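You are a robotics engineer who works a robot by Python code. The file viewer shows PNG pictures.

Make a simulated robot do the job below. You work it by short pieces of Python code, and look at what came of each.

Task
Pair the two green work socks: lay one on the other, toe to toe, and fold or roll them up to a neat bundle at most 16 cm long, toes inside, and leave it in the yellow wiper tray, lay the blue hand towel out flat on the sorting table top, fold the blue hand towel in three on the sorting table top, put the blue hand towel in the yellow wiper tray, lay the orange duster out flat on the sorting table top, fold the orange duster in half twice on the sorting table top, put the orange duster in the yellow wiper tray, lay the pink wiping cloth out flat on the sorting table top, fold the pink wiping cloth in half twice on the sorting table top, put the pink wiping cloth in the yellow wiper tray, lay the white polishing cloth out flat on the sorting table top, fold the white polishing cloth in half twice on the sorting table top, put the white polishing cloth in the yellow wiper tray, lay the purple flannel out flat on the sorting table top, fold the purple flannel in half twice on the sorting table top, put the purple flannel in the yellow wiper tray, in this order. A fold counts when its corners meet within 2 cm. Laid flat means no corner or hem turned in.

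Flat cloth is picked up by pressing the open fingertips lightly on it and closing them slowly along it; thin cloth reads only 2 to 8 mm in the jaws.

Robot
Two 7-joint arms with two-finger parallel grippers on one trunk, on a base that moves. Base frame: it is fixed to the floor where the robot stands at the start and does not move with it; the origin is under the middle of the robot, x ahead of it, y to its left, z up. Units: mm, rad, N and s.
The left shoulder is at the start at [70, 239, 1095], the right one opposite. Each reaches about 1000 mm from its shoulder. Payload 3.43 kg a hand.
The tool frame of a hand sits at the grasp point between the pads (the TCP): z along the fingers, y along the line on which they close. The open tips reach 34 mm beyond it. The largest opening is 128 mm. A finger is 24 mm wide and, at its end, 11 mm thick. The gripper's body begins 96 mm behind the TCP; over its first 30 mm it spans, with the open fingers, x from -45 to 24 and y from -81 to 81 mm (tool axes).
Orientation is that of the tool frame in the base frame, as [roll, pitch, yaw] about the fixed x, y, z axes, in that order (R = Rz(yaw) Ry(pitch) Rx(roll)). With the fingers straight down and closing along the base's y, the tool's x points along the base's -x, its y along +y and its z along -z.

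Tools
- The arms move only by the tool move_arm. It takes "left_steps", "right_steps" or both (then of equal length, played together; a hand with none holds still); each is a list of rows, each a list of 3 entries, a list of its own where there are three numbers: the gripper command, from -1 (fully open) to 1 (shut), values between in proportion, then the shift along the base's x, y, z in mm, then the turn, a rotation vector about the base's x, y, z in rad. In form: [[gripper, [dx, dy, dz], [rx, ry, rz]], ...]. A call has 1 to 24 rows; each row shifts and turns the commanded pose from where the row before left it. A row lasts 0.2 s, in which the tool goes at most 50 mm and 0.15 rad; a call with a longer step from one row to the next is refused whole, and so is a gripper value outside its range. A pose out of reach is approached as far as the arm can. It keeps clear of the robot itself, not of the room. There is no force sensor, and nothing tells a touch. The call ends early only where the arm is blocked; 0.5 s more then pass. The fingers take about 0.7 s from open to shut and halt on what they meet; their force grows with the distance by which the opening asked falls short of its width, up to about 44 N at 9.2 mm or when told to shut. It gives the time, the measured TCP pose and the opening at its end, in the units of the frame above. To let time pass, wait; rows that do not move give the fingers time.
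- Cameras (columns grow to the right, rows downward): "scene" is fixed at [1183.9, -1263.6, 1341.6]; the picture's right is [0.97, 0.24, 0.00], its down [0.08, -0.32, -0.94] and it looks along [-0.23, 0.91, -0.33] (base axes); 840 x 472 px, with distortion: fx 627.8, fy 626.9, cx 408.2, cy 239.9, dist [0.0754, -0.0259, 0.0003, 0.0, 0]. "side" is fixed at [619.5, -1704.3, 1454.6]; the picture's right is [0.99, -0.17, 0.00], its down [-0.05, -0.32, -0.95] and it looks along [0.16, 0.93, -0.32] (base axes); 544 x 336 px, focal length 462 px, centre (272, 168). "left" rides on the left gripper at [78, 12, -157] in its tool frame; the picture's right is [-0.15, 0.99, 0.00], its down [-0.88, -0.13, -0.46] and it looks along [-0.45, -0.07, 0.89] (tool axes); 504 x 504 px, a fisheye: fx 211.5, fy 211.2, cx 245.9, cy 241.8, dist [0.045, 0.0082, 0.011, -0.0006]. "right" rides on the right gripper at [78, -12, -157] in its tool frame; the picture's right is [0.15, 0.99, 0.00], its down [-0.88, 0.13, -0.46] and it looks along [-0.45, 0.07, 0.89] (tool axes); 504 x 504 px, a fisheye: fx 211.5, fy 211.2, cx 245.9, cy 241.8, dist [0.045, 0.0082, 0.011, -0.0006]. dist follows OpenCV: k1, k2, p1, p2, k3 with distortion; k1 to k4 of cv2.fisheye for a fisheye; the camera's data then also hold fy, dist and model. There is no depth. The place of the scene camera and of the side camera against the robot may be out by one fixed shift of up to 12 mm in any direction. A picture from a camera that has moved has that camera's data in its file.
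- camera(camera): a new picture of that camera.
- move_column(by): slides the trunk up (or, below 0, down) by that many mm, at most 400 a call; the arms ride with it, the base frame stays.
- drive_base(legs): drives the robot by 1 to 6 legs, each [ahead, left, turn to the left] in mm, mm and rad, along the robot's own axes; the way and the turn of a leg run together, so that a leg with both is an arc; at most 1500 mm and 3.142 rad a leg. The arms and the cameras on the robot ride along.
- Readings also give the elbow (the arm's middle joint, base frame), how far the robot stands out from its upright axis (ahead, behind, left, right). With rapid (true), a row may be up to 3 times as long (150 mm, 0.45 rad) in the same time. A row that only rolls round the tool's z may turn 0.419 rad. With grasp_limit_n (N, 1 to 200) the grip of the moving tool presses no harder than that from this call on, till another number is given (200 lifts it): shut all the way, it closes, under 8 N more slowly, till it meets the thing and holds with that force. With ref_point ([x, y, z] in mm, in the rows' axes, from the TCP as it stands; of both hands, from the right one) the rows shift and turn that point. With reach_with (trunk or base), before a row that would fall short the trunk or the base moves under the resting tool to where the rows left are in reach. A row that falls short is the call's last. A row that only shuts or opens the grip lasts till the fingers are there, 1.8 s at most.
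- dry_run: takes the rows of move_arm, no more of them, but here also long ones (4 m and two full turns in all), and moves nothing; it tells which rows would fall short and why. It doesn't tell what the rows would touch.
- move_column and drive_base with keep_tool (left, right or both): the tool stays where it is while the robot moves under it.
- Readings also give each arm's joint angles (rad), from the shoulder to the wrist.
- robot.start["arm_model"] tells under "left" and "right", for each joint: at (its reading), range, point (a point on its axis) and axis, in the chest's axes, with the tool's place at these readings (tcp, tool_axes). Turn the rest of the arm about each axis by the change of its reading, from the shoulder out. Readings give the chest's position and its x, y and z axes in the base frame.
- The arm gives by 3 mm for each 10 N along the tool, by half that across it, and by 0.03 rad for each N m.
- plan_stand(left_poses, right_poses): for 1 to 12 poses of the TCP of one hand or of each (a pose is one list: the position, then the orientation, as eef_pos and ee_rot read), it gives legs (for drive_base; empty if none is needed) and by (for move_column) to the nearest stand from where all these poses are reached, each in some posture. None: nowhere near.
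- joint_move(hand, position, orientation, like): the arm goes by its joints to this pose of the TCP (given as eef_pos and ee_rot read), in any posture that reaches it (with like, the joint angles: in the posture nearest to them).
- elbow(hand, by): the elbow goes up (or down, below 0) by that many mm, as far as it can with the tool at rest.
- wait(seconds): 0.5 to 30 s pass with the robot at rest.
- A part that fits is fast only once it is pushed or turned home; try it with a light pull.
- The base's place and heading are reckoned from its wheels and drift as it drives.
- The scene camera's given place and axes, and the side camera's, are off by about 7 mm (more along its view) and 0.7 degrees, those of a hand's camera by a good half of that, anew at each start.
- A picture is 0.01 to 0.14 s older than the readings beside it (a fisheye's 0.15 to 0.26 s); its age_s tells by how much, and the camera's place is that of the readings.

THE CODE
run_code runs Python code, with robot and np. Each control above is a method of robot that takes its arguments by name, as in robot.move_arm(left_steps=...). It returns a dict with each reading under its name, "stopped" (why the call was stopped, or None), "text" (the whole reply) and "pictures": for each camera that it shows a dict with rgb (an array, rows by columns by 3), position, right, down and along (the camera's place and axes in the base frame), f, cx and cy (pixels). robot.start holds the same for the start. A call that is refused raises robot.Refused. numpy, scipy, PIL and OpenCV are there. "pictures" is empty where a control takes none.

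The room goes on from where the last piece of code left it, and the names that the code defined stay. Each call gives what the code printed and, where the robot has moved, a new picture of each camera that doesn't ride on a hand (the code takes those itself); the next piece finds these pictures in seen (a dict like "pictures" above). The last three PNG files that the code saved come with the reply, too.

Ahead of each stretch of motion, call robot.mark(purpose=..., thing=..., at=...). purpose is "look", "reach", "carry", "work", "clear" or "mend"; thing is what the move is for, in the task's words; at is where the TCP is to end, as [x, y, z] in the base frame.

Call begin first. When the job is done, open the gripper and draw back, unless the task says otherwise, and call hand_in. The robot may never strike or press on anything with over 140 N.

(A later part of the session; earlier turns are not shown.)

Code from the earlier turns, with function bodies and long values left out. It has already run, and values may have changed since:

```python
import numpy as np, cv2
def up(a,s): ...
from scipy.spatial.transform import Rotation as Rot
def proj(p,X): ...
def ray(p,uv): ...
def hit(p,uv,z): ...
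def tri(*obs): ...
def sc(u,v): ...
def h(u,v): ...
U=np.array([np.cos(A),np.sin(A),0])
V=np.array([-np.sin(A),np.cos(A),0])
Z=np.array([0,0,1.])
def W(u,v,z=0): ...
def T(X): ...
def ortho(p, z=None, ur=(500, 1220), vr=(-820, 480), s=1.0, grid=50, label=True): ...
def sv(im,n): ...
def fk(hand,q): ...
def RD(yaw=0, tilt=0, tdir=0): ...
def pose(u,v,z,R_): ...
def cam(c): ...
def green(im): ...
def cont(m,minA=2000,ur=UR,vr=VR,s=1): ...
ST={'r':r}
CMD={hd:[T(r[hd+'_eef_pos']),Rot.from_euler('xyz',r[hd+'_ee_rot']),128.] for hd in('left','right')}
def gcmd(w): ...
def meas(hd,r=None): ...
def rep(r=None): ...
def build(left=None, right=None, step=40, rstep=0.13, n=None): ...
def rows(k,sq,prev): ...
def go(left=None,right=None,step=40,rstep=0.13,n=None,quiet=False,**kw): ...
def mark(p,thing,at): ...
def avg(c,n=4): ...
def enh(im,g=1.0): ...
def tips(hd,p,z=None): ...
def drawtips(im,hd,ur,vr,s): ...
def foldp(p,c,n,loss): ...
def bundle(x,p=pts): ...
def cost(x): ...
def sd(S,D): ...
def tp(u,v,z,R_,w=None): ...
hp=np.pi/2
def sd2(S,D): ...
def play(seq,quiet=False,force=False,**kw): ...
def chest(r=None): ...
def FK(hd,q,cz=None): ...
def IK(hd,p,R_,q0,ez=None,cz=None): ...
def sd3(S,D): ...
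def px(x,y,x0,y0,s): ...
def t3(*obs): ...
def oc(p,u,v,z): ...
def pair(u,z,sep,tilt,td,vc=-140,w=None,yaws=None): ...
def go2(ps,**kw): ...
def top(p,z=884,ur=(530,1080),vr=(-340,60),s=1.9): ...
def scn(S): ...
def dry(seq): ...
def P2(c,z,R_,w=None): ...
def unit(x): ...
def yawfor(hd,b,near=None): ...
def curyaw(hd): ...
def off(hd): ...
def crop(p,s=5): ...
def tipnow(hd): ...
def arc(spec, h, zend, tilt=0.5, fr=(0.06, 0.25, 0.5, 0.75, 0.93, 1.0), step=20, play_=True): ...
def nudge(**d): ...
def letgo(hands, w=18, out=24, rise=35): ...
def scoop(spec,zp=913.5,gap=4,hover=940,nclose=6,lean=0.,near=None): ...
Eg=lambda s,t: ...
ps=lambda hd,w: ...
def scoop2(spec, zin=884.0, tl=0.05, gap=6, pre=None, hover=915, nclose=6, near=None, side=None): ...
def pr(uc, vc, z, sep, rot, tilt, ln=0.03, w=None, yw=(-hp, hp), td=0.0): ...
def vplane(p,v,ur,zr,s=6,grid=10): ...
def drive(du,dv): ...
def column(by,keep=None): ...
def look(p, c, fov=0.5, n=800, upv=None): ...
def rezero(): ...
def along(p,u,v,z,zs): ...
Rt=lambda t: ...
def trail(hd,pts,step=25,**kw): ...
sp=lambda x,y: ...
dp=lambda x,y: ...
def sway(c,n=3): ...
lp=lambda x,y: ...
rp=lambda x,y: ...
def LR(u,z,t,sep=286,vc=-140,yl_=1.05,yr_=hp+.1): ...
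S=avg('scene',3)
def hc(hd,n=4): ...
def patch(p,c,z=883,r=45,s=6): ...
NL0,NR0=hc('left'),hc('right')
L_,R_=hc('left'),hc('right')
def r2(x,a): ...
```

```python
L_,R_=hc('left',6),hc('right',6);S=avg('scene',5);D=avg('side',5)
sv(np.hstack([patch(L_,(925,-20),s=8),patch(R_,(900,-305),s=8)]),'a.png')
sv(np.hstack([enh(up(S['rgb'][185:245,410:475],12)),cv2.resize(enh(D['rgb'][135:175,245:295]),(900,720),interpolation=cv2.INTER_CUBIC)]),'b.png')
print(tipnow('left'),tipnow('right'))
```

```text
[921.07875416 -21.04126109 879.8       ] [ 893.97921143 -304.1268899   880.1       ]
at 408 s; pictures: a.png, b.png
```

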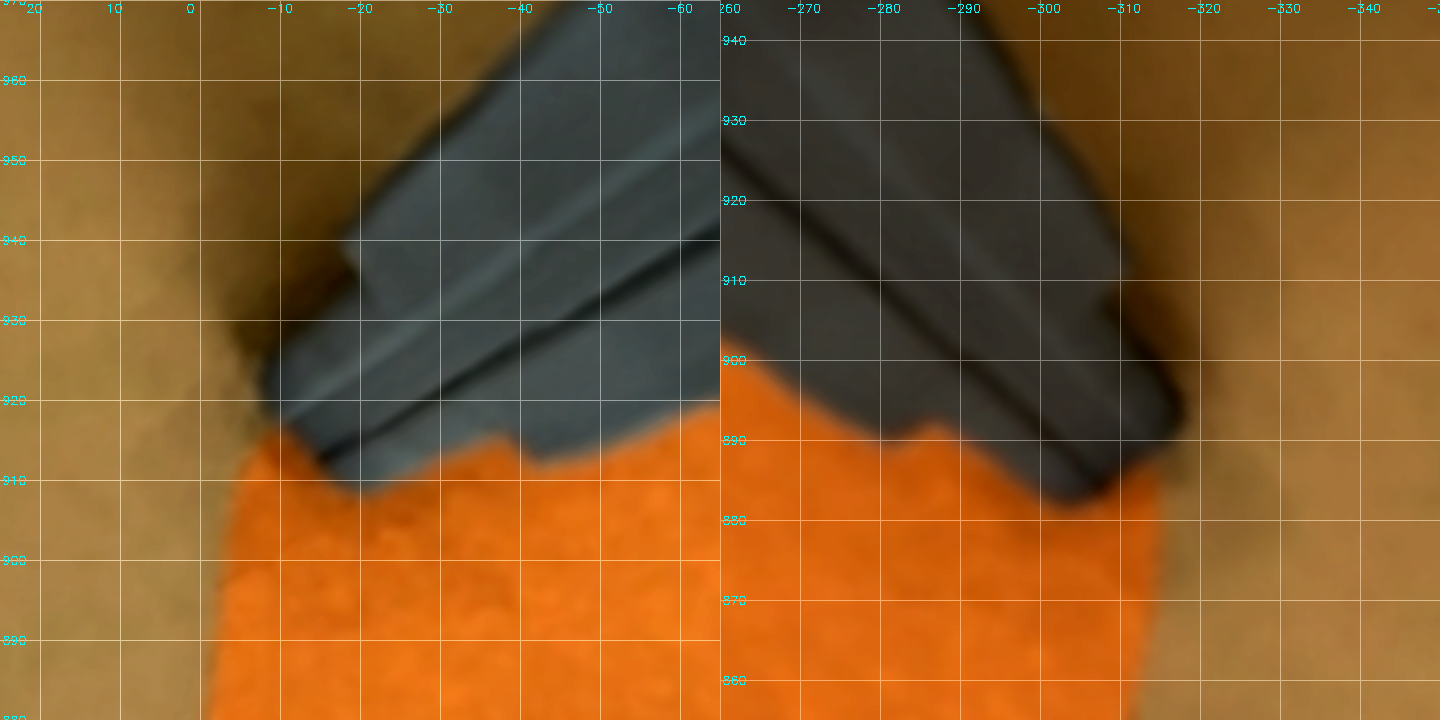

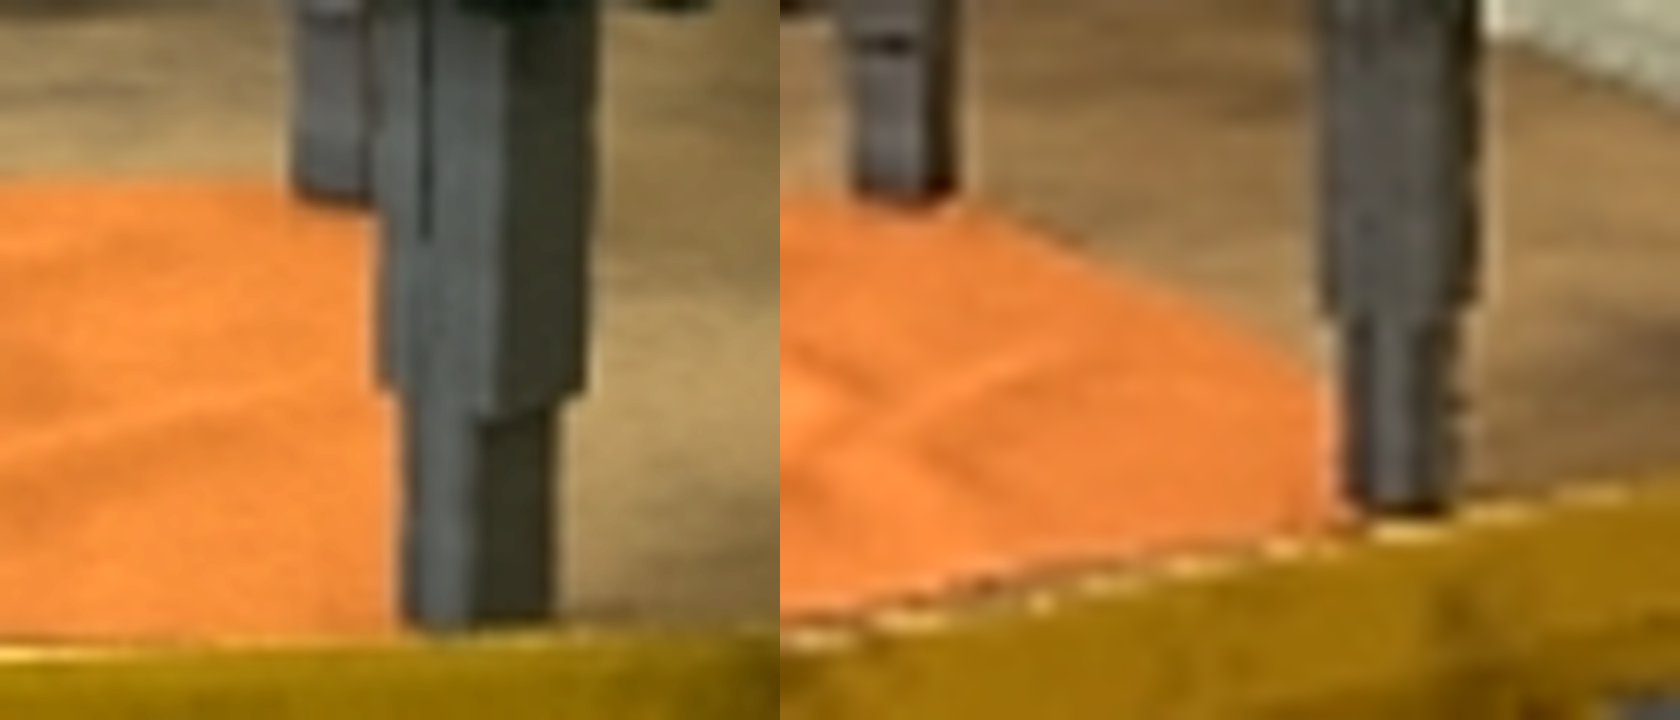

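```python
mark('work','orange duster',(625,-143,925))
go([(CMD['left'][0]+[-5,0,22],)],[(CMD['right'][0]+[-5,0,22],)],step=10)
L_,R_=hc('left',3),hc('right',3);S=avg('scene',3);D=avg('side',3)
sv(np.hstack([crop(L_),crop(R_)]),'a.png')
sv(np.hstack([enh(up(S['rgb'][185:245,410:475],12)),cv2.resize(enh(D['rgb'][135:175,245:295]),(900,720),interpolation=cv2.INTER_CUBIC)]),'b.png')
```

```text
left [915.1 -22.7 934.2] err [-1.  -1.7 -1.6] rot 0.009 w 0.0 q [1.41, 0.3, -1.94, 1.16, 1.59, -1.12, 0.05]
right [ 889.1 -301.9  934.4] err [ 0.2  2.2 -1.7] rot 0.002 w 0.0 q [1.17, 0.45, -1.48, 1.31, 1.23, -1.4, 0.23]
t 408.9 stopped None chest z 1396.7
at 409 s; pictures: scene, side, a.png, b.png
```

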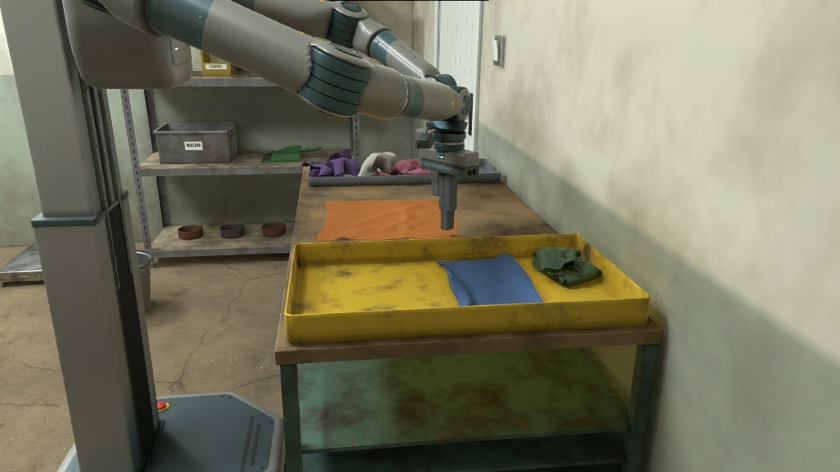

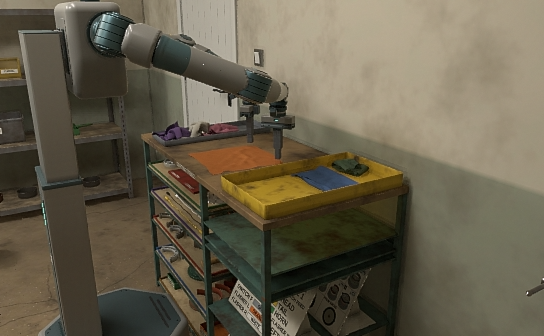

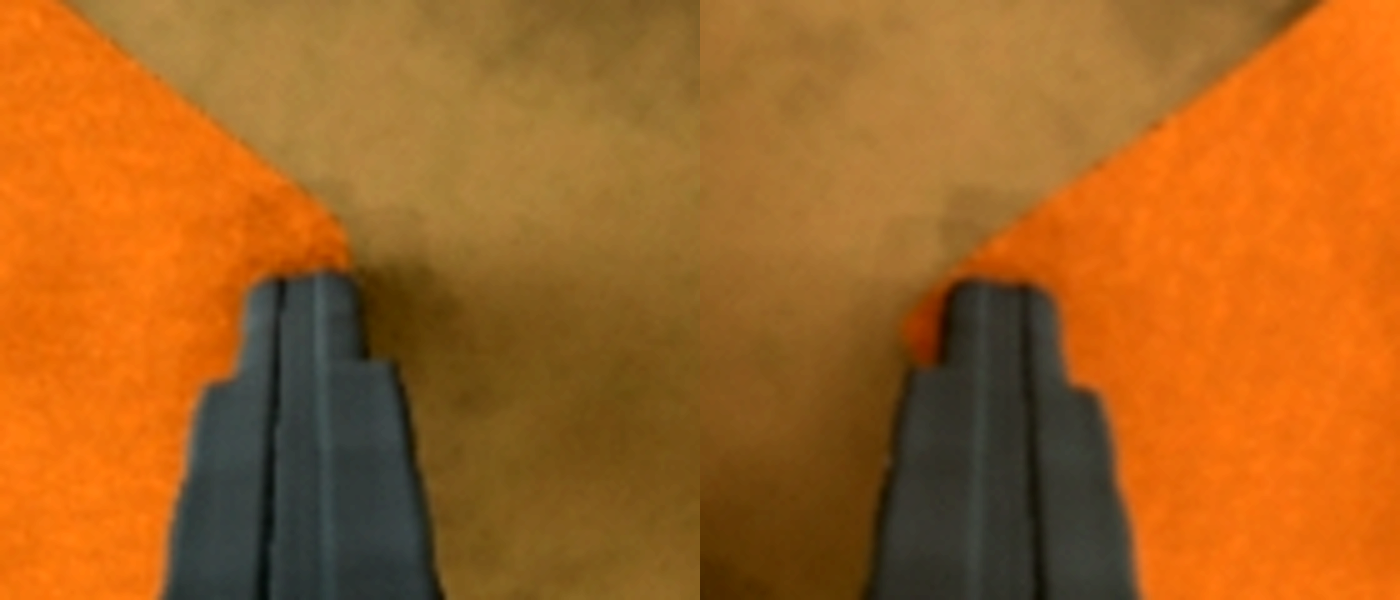

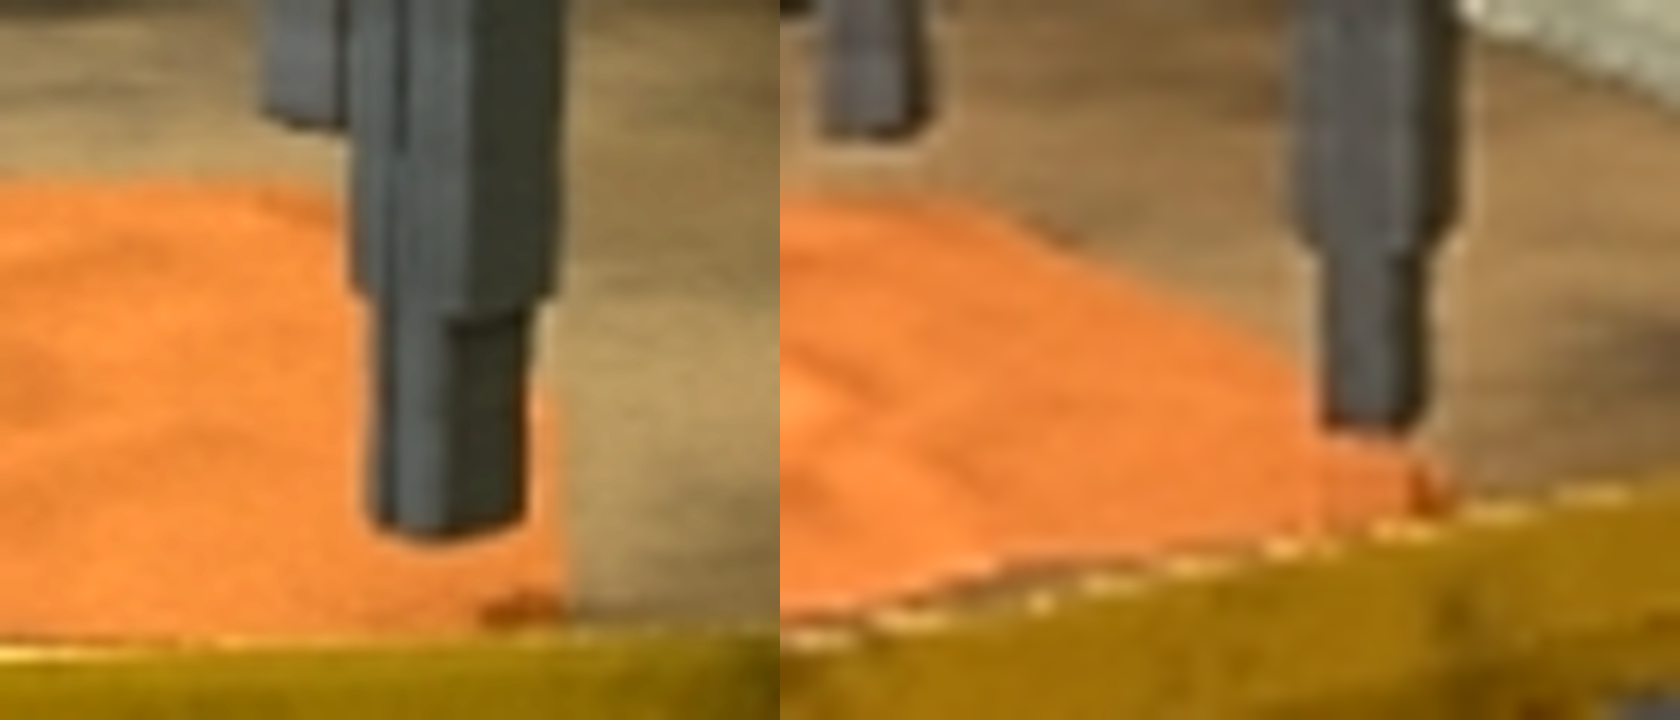

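```python
mark('mend','orange duster',(915,-160,935))
go([tp(930,-13,903,CMD['left'][1],44)],[tp(902,-313,903,CMD['right'][1],44)],step=10,n=[2],quiet=True)
L_,R_=hc('left',6),hc('right',6)
sv(np.hstack([patch(L_,(925,-20),s=8),patch(R_,(900,-305),s=8)]),'a.png')
sv(np.hstack([crop(L_),crop(R_)]),'b.png')
```

```text
at 411 s; pictures: scene, side, a.png, b.png
```

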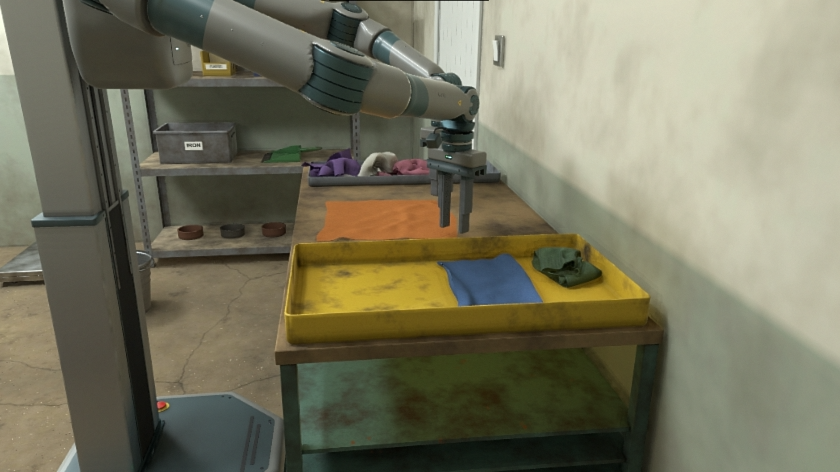

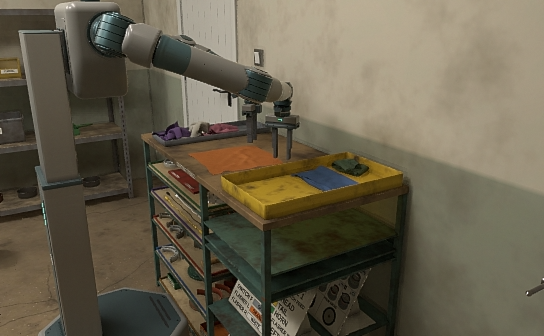

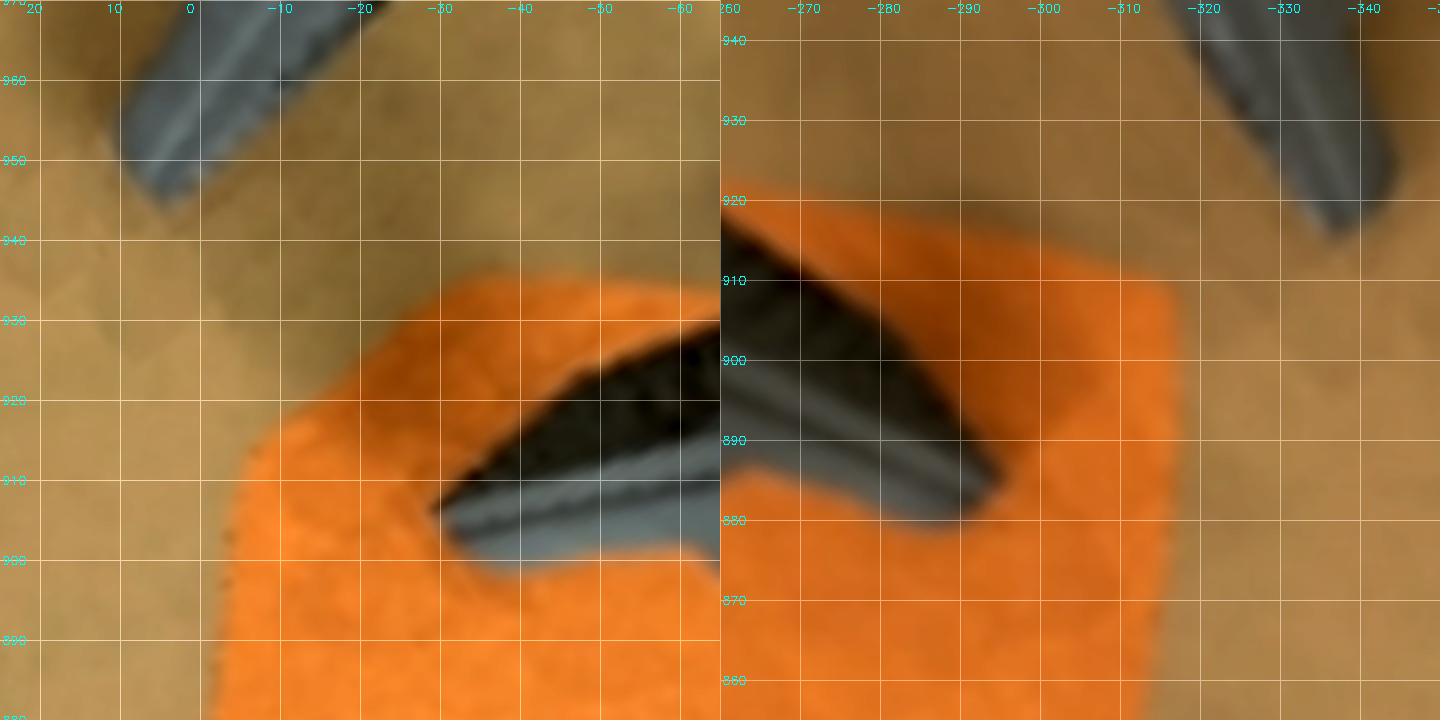

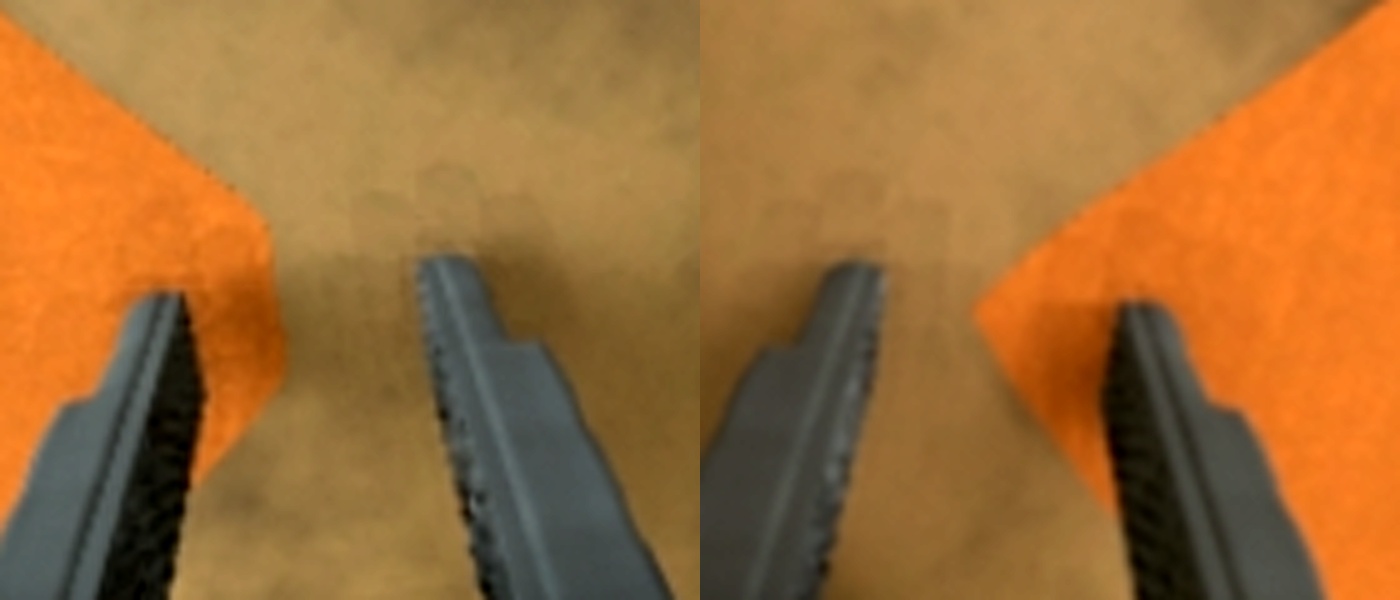

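```python
for hd,b in (('left',r2((-1,-1),-.06)),('right',r2((-1,1),-.14))):
    p,R_m,w=meas(hd); y=T(R_m.apply([0,1,0])); y=y*np.sign(y[:2]@b); print(hd,'inner minus outer height at 42 mm',round(y[2]*42,2),'x slope',T(R_m.apply([1,0,0]))[2].round(4))
S=avg('scene',12);D=avg('side',12)
sv(np.vstack([np.hstack([enh(up(S['rgb'][222:246,436:476],20)),cv2.resize(enh(D['rgb'][152:170,268:298]),(800,480),interpolation=cv2.INTER_CUBIC)]),
 np.hstack([enh(up(S['rgb'][190:214,425:465],20)),cv2.resize(enh(D['rgb'][136:154,240:270]),(800,480),interpolation=cv2.INTER_CUBIC)])]),'b.png')
sv(np.hstack([enh(up(S['rgb'][192:246,308:358],14)),cv2.resize(enh(D['rgb'][140:182,184:224]),(720,756),interpolation=cv2.INTER_CUBIC)]),'c.png')
```

```text
left inner minus outer height at 42 mm 0.15 x slope -0.005
right inner minus outer height at 42 mm -0.02 x slope 0.004
at 411 s; pictures: b.png, c.png
```

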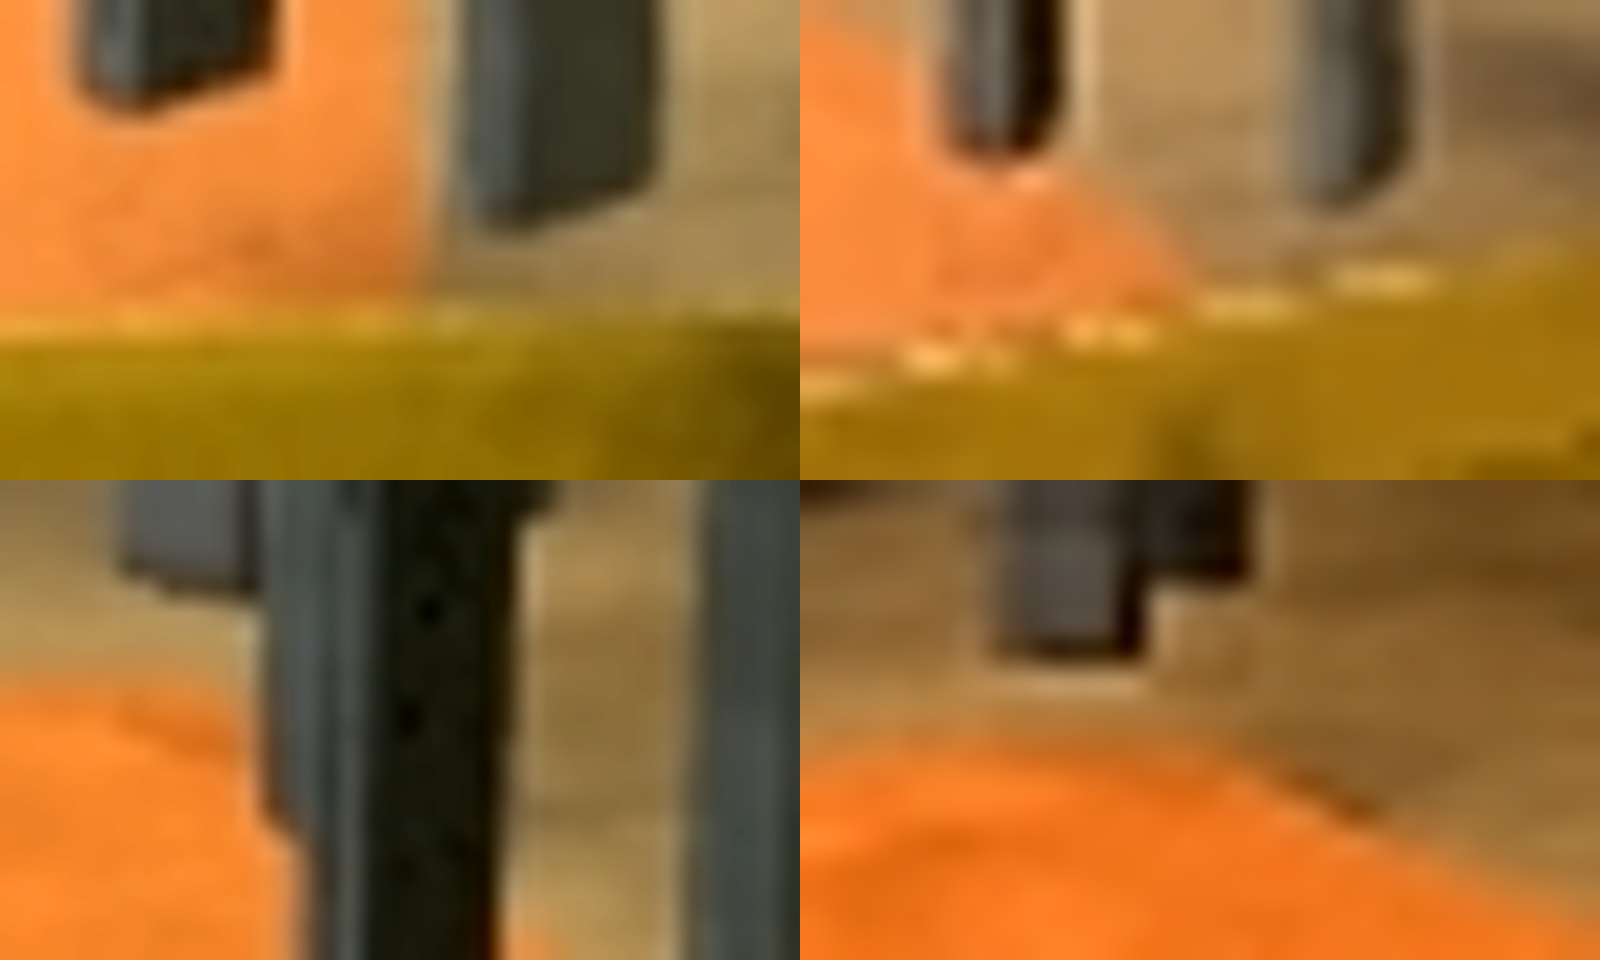

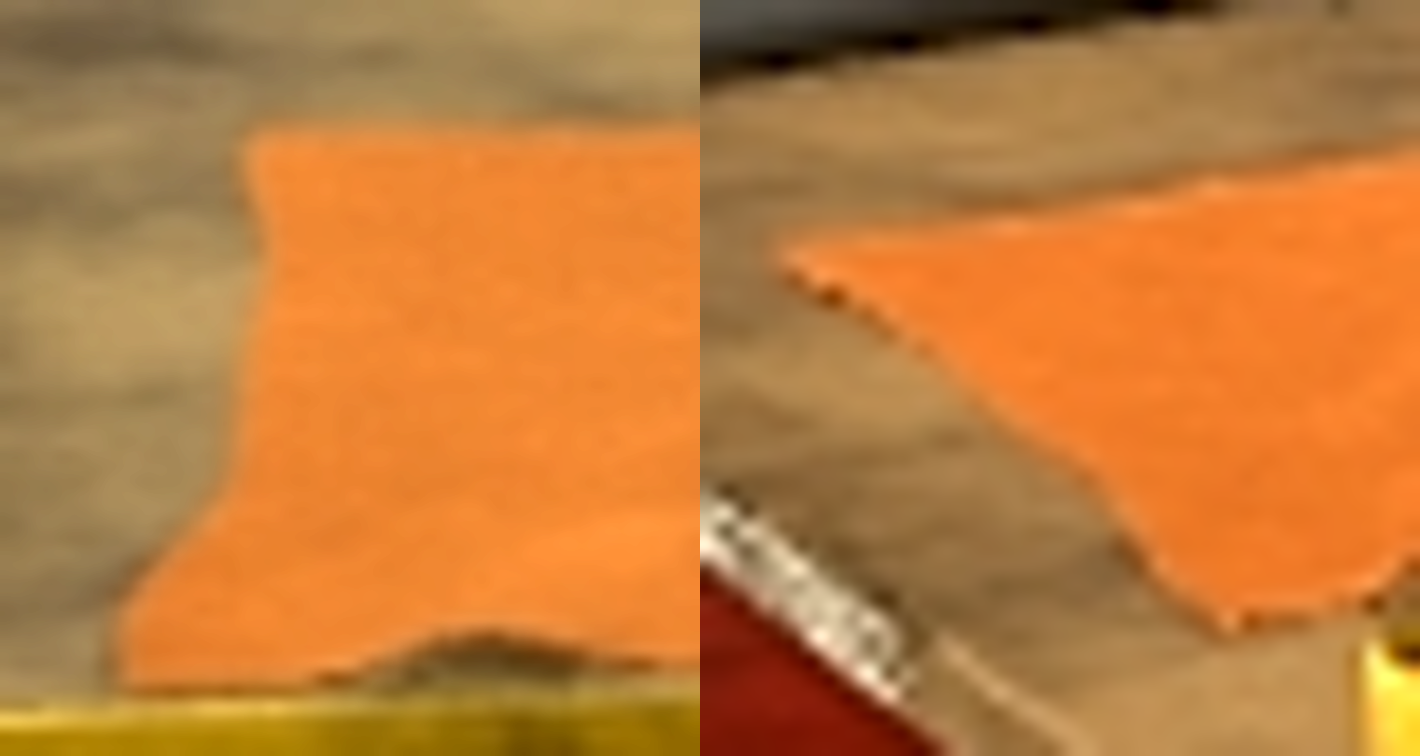

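```python
def fp(u,v,z,R_,w,low=True):
    # waypoint given by the pad edge of the lower finger
    y=T(R_.apply([0,1,0])); y=y if y[2]>0 else -y
    c=np.array([u,v,z])+y*w/2; return tp(c[0],c[1],c[2],R_,w)
def edge(s,v,E=555,t=.55,ln=0):
    R_=RD(-s*hp,t,0); R_=Rot.from_rotvec(np.cross(-Z,-s*V)*ln)*R_
    return [fp(E-42,v,895,R_,55),fp(E-40,v,862,R_,55),fp(E-14,v,861,R_,55),fp(E-4,v,885,R_,0)]
for t in (.55,.45):
  wl=[tp(667,-12,915,RD(-hp),0),tp(667,-12,881,RD(-hp)),tp(574,-12,881,RD(-hp)),tp(574,-5,905,RD(-hp,.2))]+edge(1,2,t=t)
  wr=[tp(650,-272,915,RD(hp),0),tp(650,-272,881,RD(hp)),tp(574,-272,881,RD(hp)),tp(574,-280,905,RD(hp,.2))]+edge(-1,-289,t=t)
  print(dry(build(wl,wr)))
  print(robot.plan_stand(left_poses=[ps('left',w) for w in wl],right_poses=[ps('right',w) for w in wr])['text'])
```

```text
left hand would fall short: row 16, 17 (row 16: joint 4 at its end (1 is at the shoulder); short by 8.0 mm and 0.052 rad; another posture of the arm reaches the last pose; with reach_with the robot looks for a place from which the rows are in reach)
right hand would fall short: row 16, 17 (row 16: joint 4 at its end (1 is at the shoulder); short by 8.0 mm and 0.052 rad; another posture of the arm reaches the last pose; with reach_with the robot looks for a place from which the rows are in reach)
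legs: [[-75.0, 0.0, 0.0]]
by: 0.0
left hand would fall short: row 16 (row 16: joint 4 at its end (1 is at the shoulder); short by 17.0 mm and 0.087 rad; another posture of the arm reaches the last pose; with reach_with the robot looks for a place from which the rows are in reach)
right hand would fall short: row 16 (row 16: joint 4 at its end (1 is at the shoulder); short by 17.0 mm and 0.087 rad; another posture of the arm reaches the last pose; with reach_with the robot looks for a place from which the rows are in reach)
legs: [[-75.0, 0.0, 0.0]]
by: 0.0
at 411 s; pictures: scene, side
```

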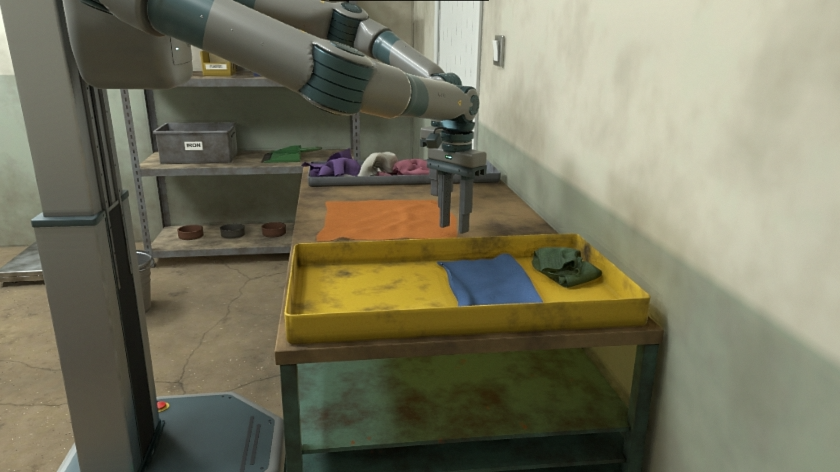

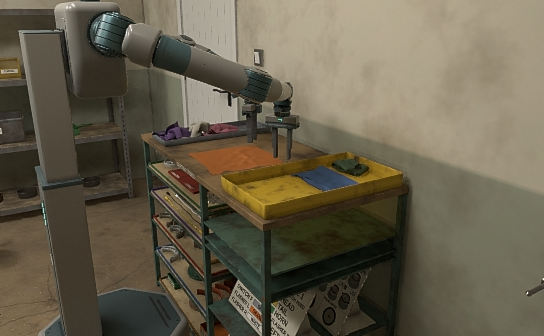

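```python
mark('mend','orange duster',(575,-140,915))
column(32); rezero()
go([tp(667,-12,912,RD(-hp),0),tp(667,-12,881.3,RD(-hp))],[tp(650,-272,912,RD(hp),0),tp(650,-272,881.3,RD(hp))],step=[40,10],rstep=.145,quiet=True)
go([tp(578,-18,881.3,RD(-hp))],[tp(578,-279,881.3,RD(hp))],step=14)
L_,R_=hc('left',4),hc('right',4);S=avg('scene',3);D=avg('side',3)
sv(np.hstack([top(L_,882,(500,900),(-120,60),2.2),top(R_,882,(500,900),(-360,-180),2.2)]),'a.png'); sv(sd2(S,D),'b.png')
```

```text
None chest 1428.6
left [576.7 -17.9 917.7] err [-1.3  0.1  2.4] rot 0.007 w 0.3 q [1.3, 0.48, -2.18, 2.19, 0.89, -1.17, 0.37]
right [ 575.9 -279.5  917.6] err [-2.1 -0.5  2.3] rot 0.006 w 0.0 q [0.97, 0.65, -1.76, 2.2, 0.86, -1.44, 0.08]
t 416.4 stopped None chest z 1426.4
at 416 s; pictures: scene, side, a.png, b.png
```

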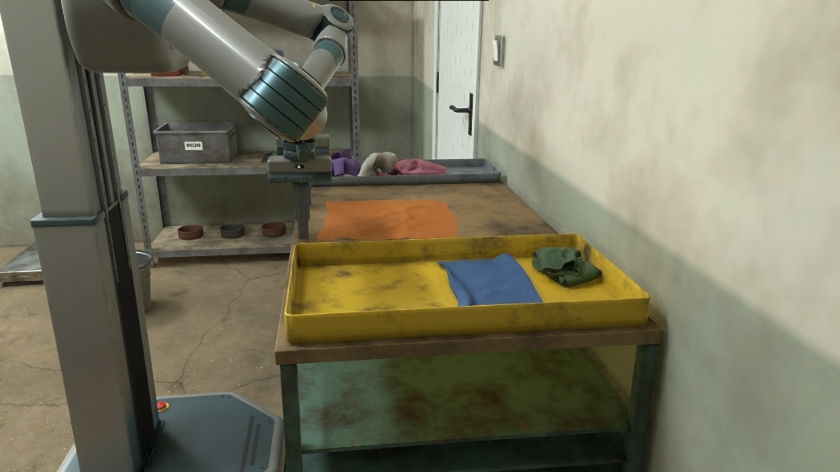

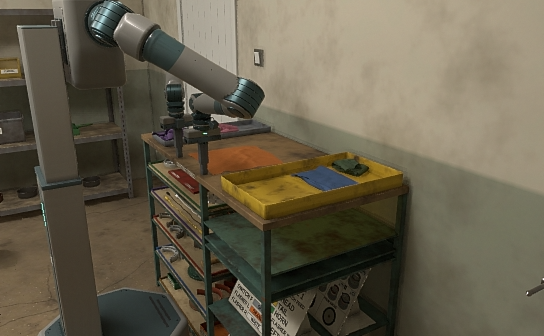

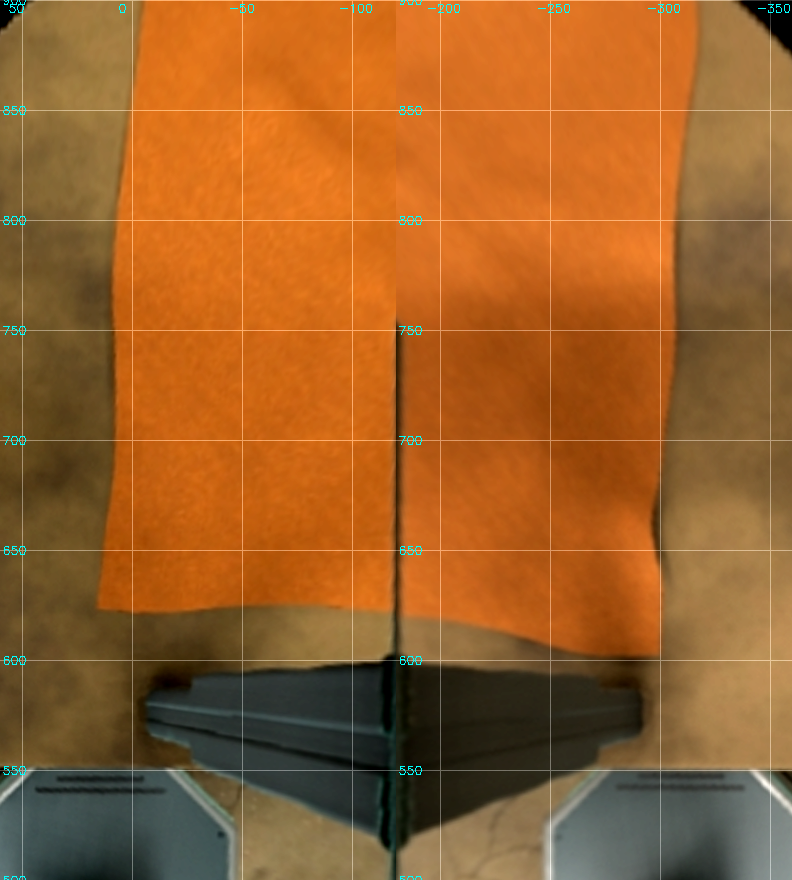

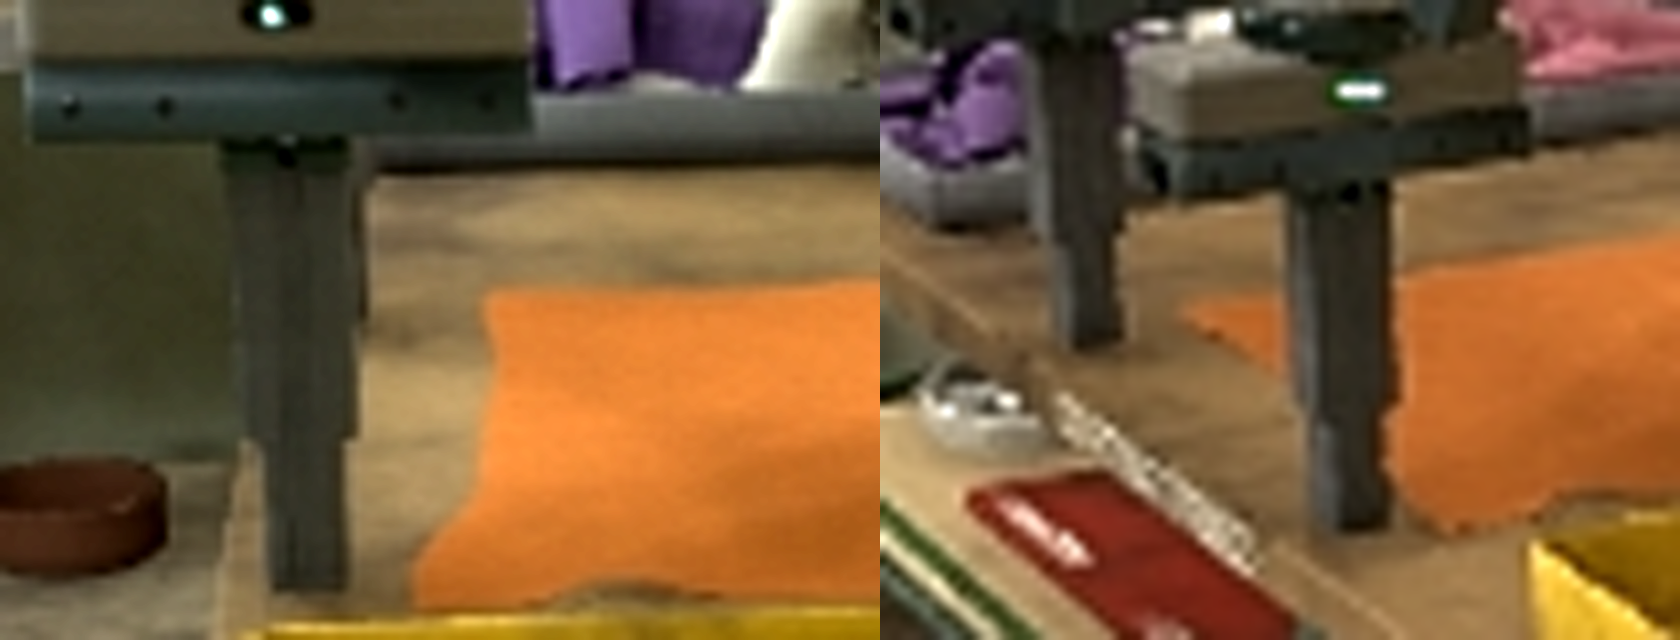

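```python
mark('look','orange duster',(577,-140,913))
for i in range(3):
    nudge(left=(0,0,-2),right=(0,0,-2)); print([ (round(CMD[h][0][2],1),meas(h)[0][2].round(1)) for h in CMD],ST['r']['chest position'][2])
```

```text
[(np.float64(913.3), np.float64(915.6)), (np.float64(913.3), np.float64(915.0))] 1426.4
[(np.float64(911.3), np.float64(914.3)), (np.float64(911.3), np.float64(913.6))] 1426.5
[(np.float64(909.3), np.float64(914.3)), (np.float64(909.3), np.float64(913.5))] 1426.7
at 418 s; pictures: scene, side
```

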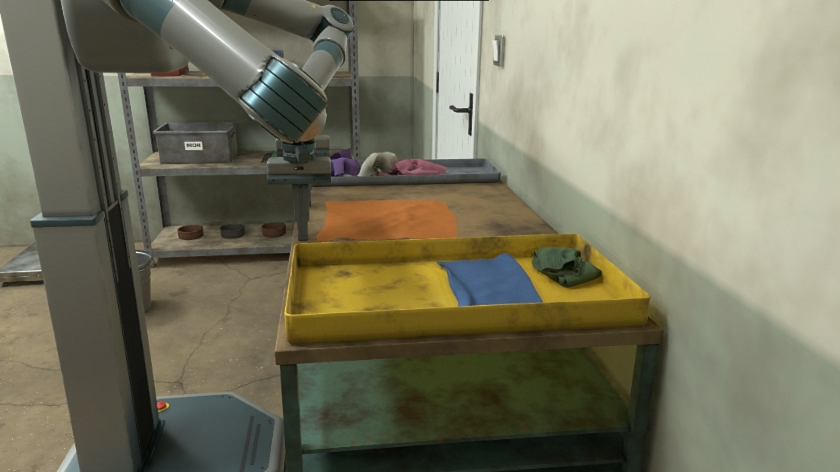

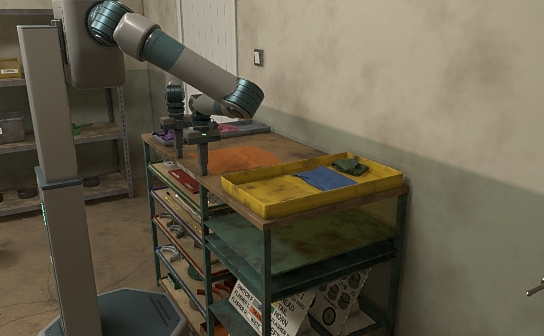

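```python
def press(wp,depth=3.5,ztc=None):
    # come down to about contact, then go on until the arm gives by `depth`
    go(**wp,step=8,quiet=True)
def sc_open(spec,zt=875.3,tl=.025,gap=4,hover=897,pre=None,near=None,side=None,rstep=.145):
    w1={};SC.clear()
    for hd,(c,b,span) in spec.items():
        b=unit(b); c=np.array(c,float)+off(hd)[:2]
        R_=RD(yawfor(hd,b,near and near.get(hd)),tl,np.arctan2(b[1],b[0])); z=zt[hd] if isinstance(zt,dict) else zt
        if side and hd in side:
            ln,td=side[hd]; d=np.cos(td)*U+np.sin(td)*V; R_=Rot.from_rotvec(np.cross(-Z,d)*ln)*R_; z+=11*np.sin(ln)
        w=span+gap; c0=c+b*(span-gap)/2; SC[hd]=(c+b*span,b,z,R_,w)
        w1[hd]=(pre[hd] if pre else [])+[P2(c0,hover,R_,w),P2(c0,z,R_)]
    k=len(next(iter(w1.values()))); go(**w1,step=[30]*(k-1)+[8],rstep=rstep,quiet=True)
    print('z',{h:meas(h)[0][2].round(1) for h in spec})
def sc_close(w,n=3,hands=None):
    go(**{hd:[P2(i-b*max(w,2)/2,z,R_,w)] for hd,(i,b,z,R_,w0) in SC.items() if not hands or hd in hands},n=[n],quiet=True)
    print('z,w',{h:(meas(h)[0][2].round(1),meas(h)[2]) for h in SC})
SC={}
crops=lambda hs=('left','right'):np.hstack([crop(avg(h_,2)) for h_ in hs])
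mark('reach','orange duster',(630,-140,915))
sc_open({'left':((623,15.5),r2((1,-1),-.04),28),'right':((603,-300),r2((1,1),-.0),28)},pre={h:[(CMD[h][0]+[4,0,16],None,10)] for h in CMD})
a=crops(); sc_close(17); sv(np.vstack([a,crops()]),'a.png')
```

```text
z {'left': np.float64(915.6), 'right': np.float64(915.5)}
z,w {'left': (np.float64(914.8), 16.6), 'right': (np.float64(915.3), 17.0)}
at 421 s; pictures: scene, side, a.png
```

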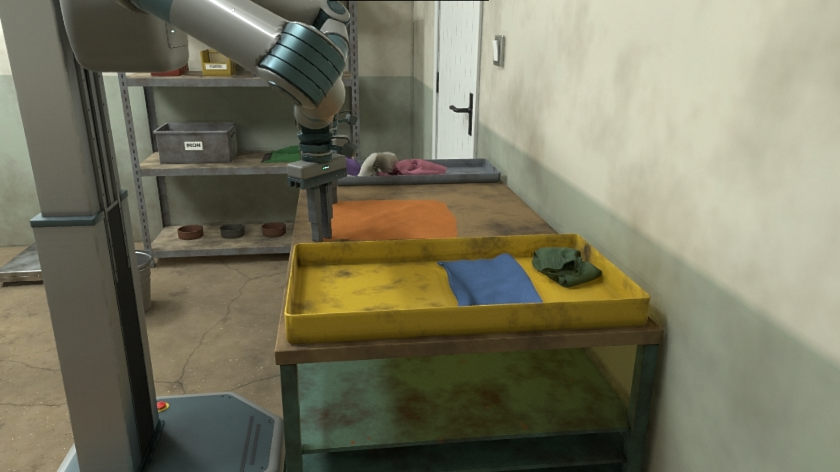

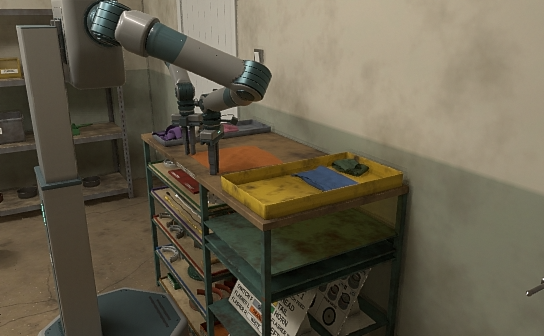

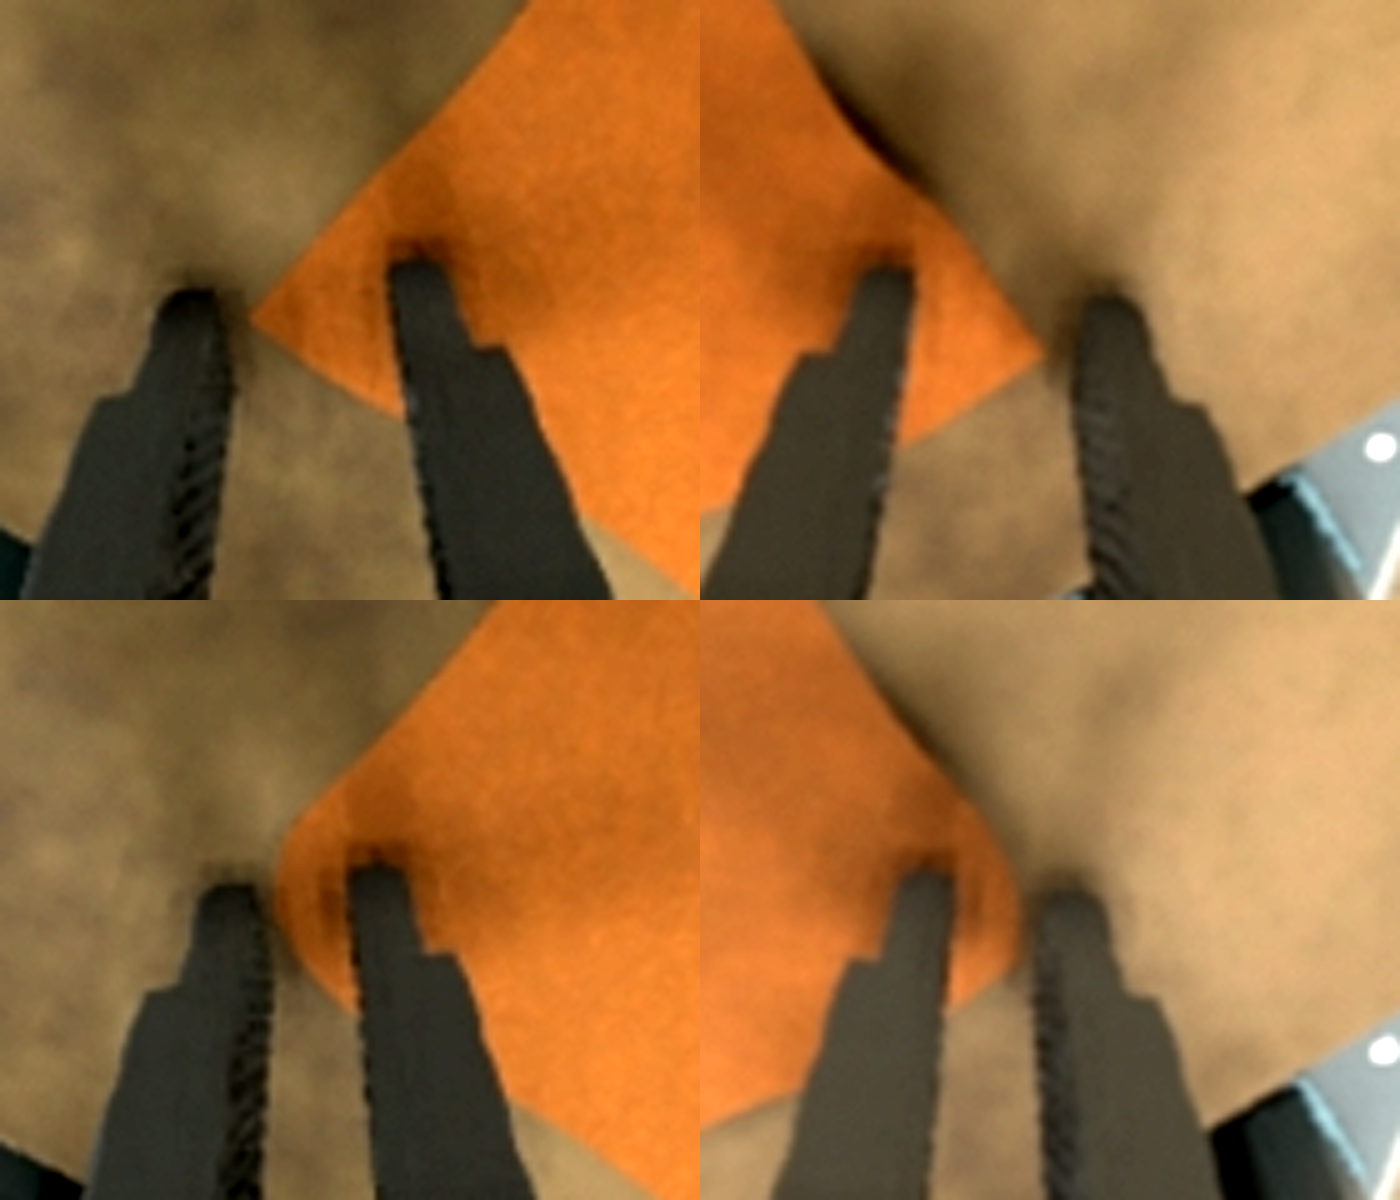

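```python
L_,R_=hc('left',12),hc('right',12);S=avg('scene',12);D=avg('side',12)
def zoomtip(p,hd,r=26,s=15):
    q=proj(p,W(*tipnow(hd))+[0,0,6]).round().astype(int); return enh(up(p['rgb'][q[1]-r:q[1]+r,q[0]-r:q[0]+r],s))
sv(np.hstack([zoomtip(L_,'left'),zoomtip(R_,'right')]),'a.png')
sv(np.hstack([zoomtip(S,'right',16,20),zoomtip(D,'right',10,32),zoomtip(D,'left',10,32)]),'b.png')
```

```text
at 421 s; pictures: a.png, b.png
```

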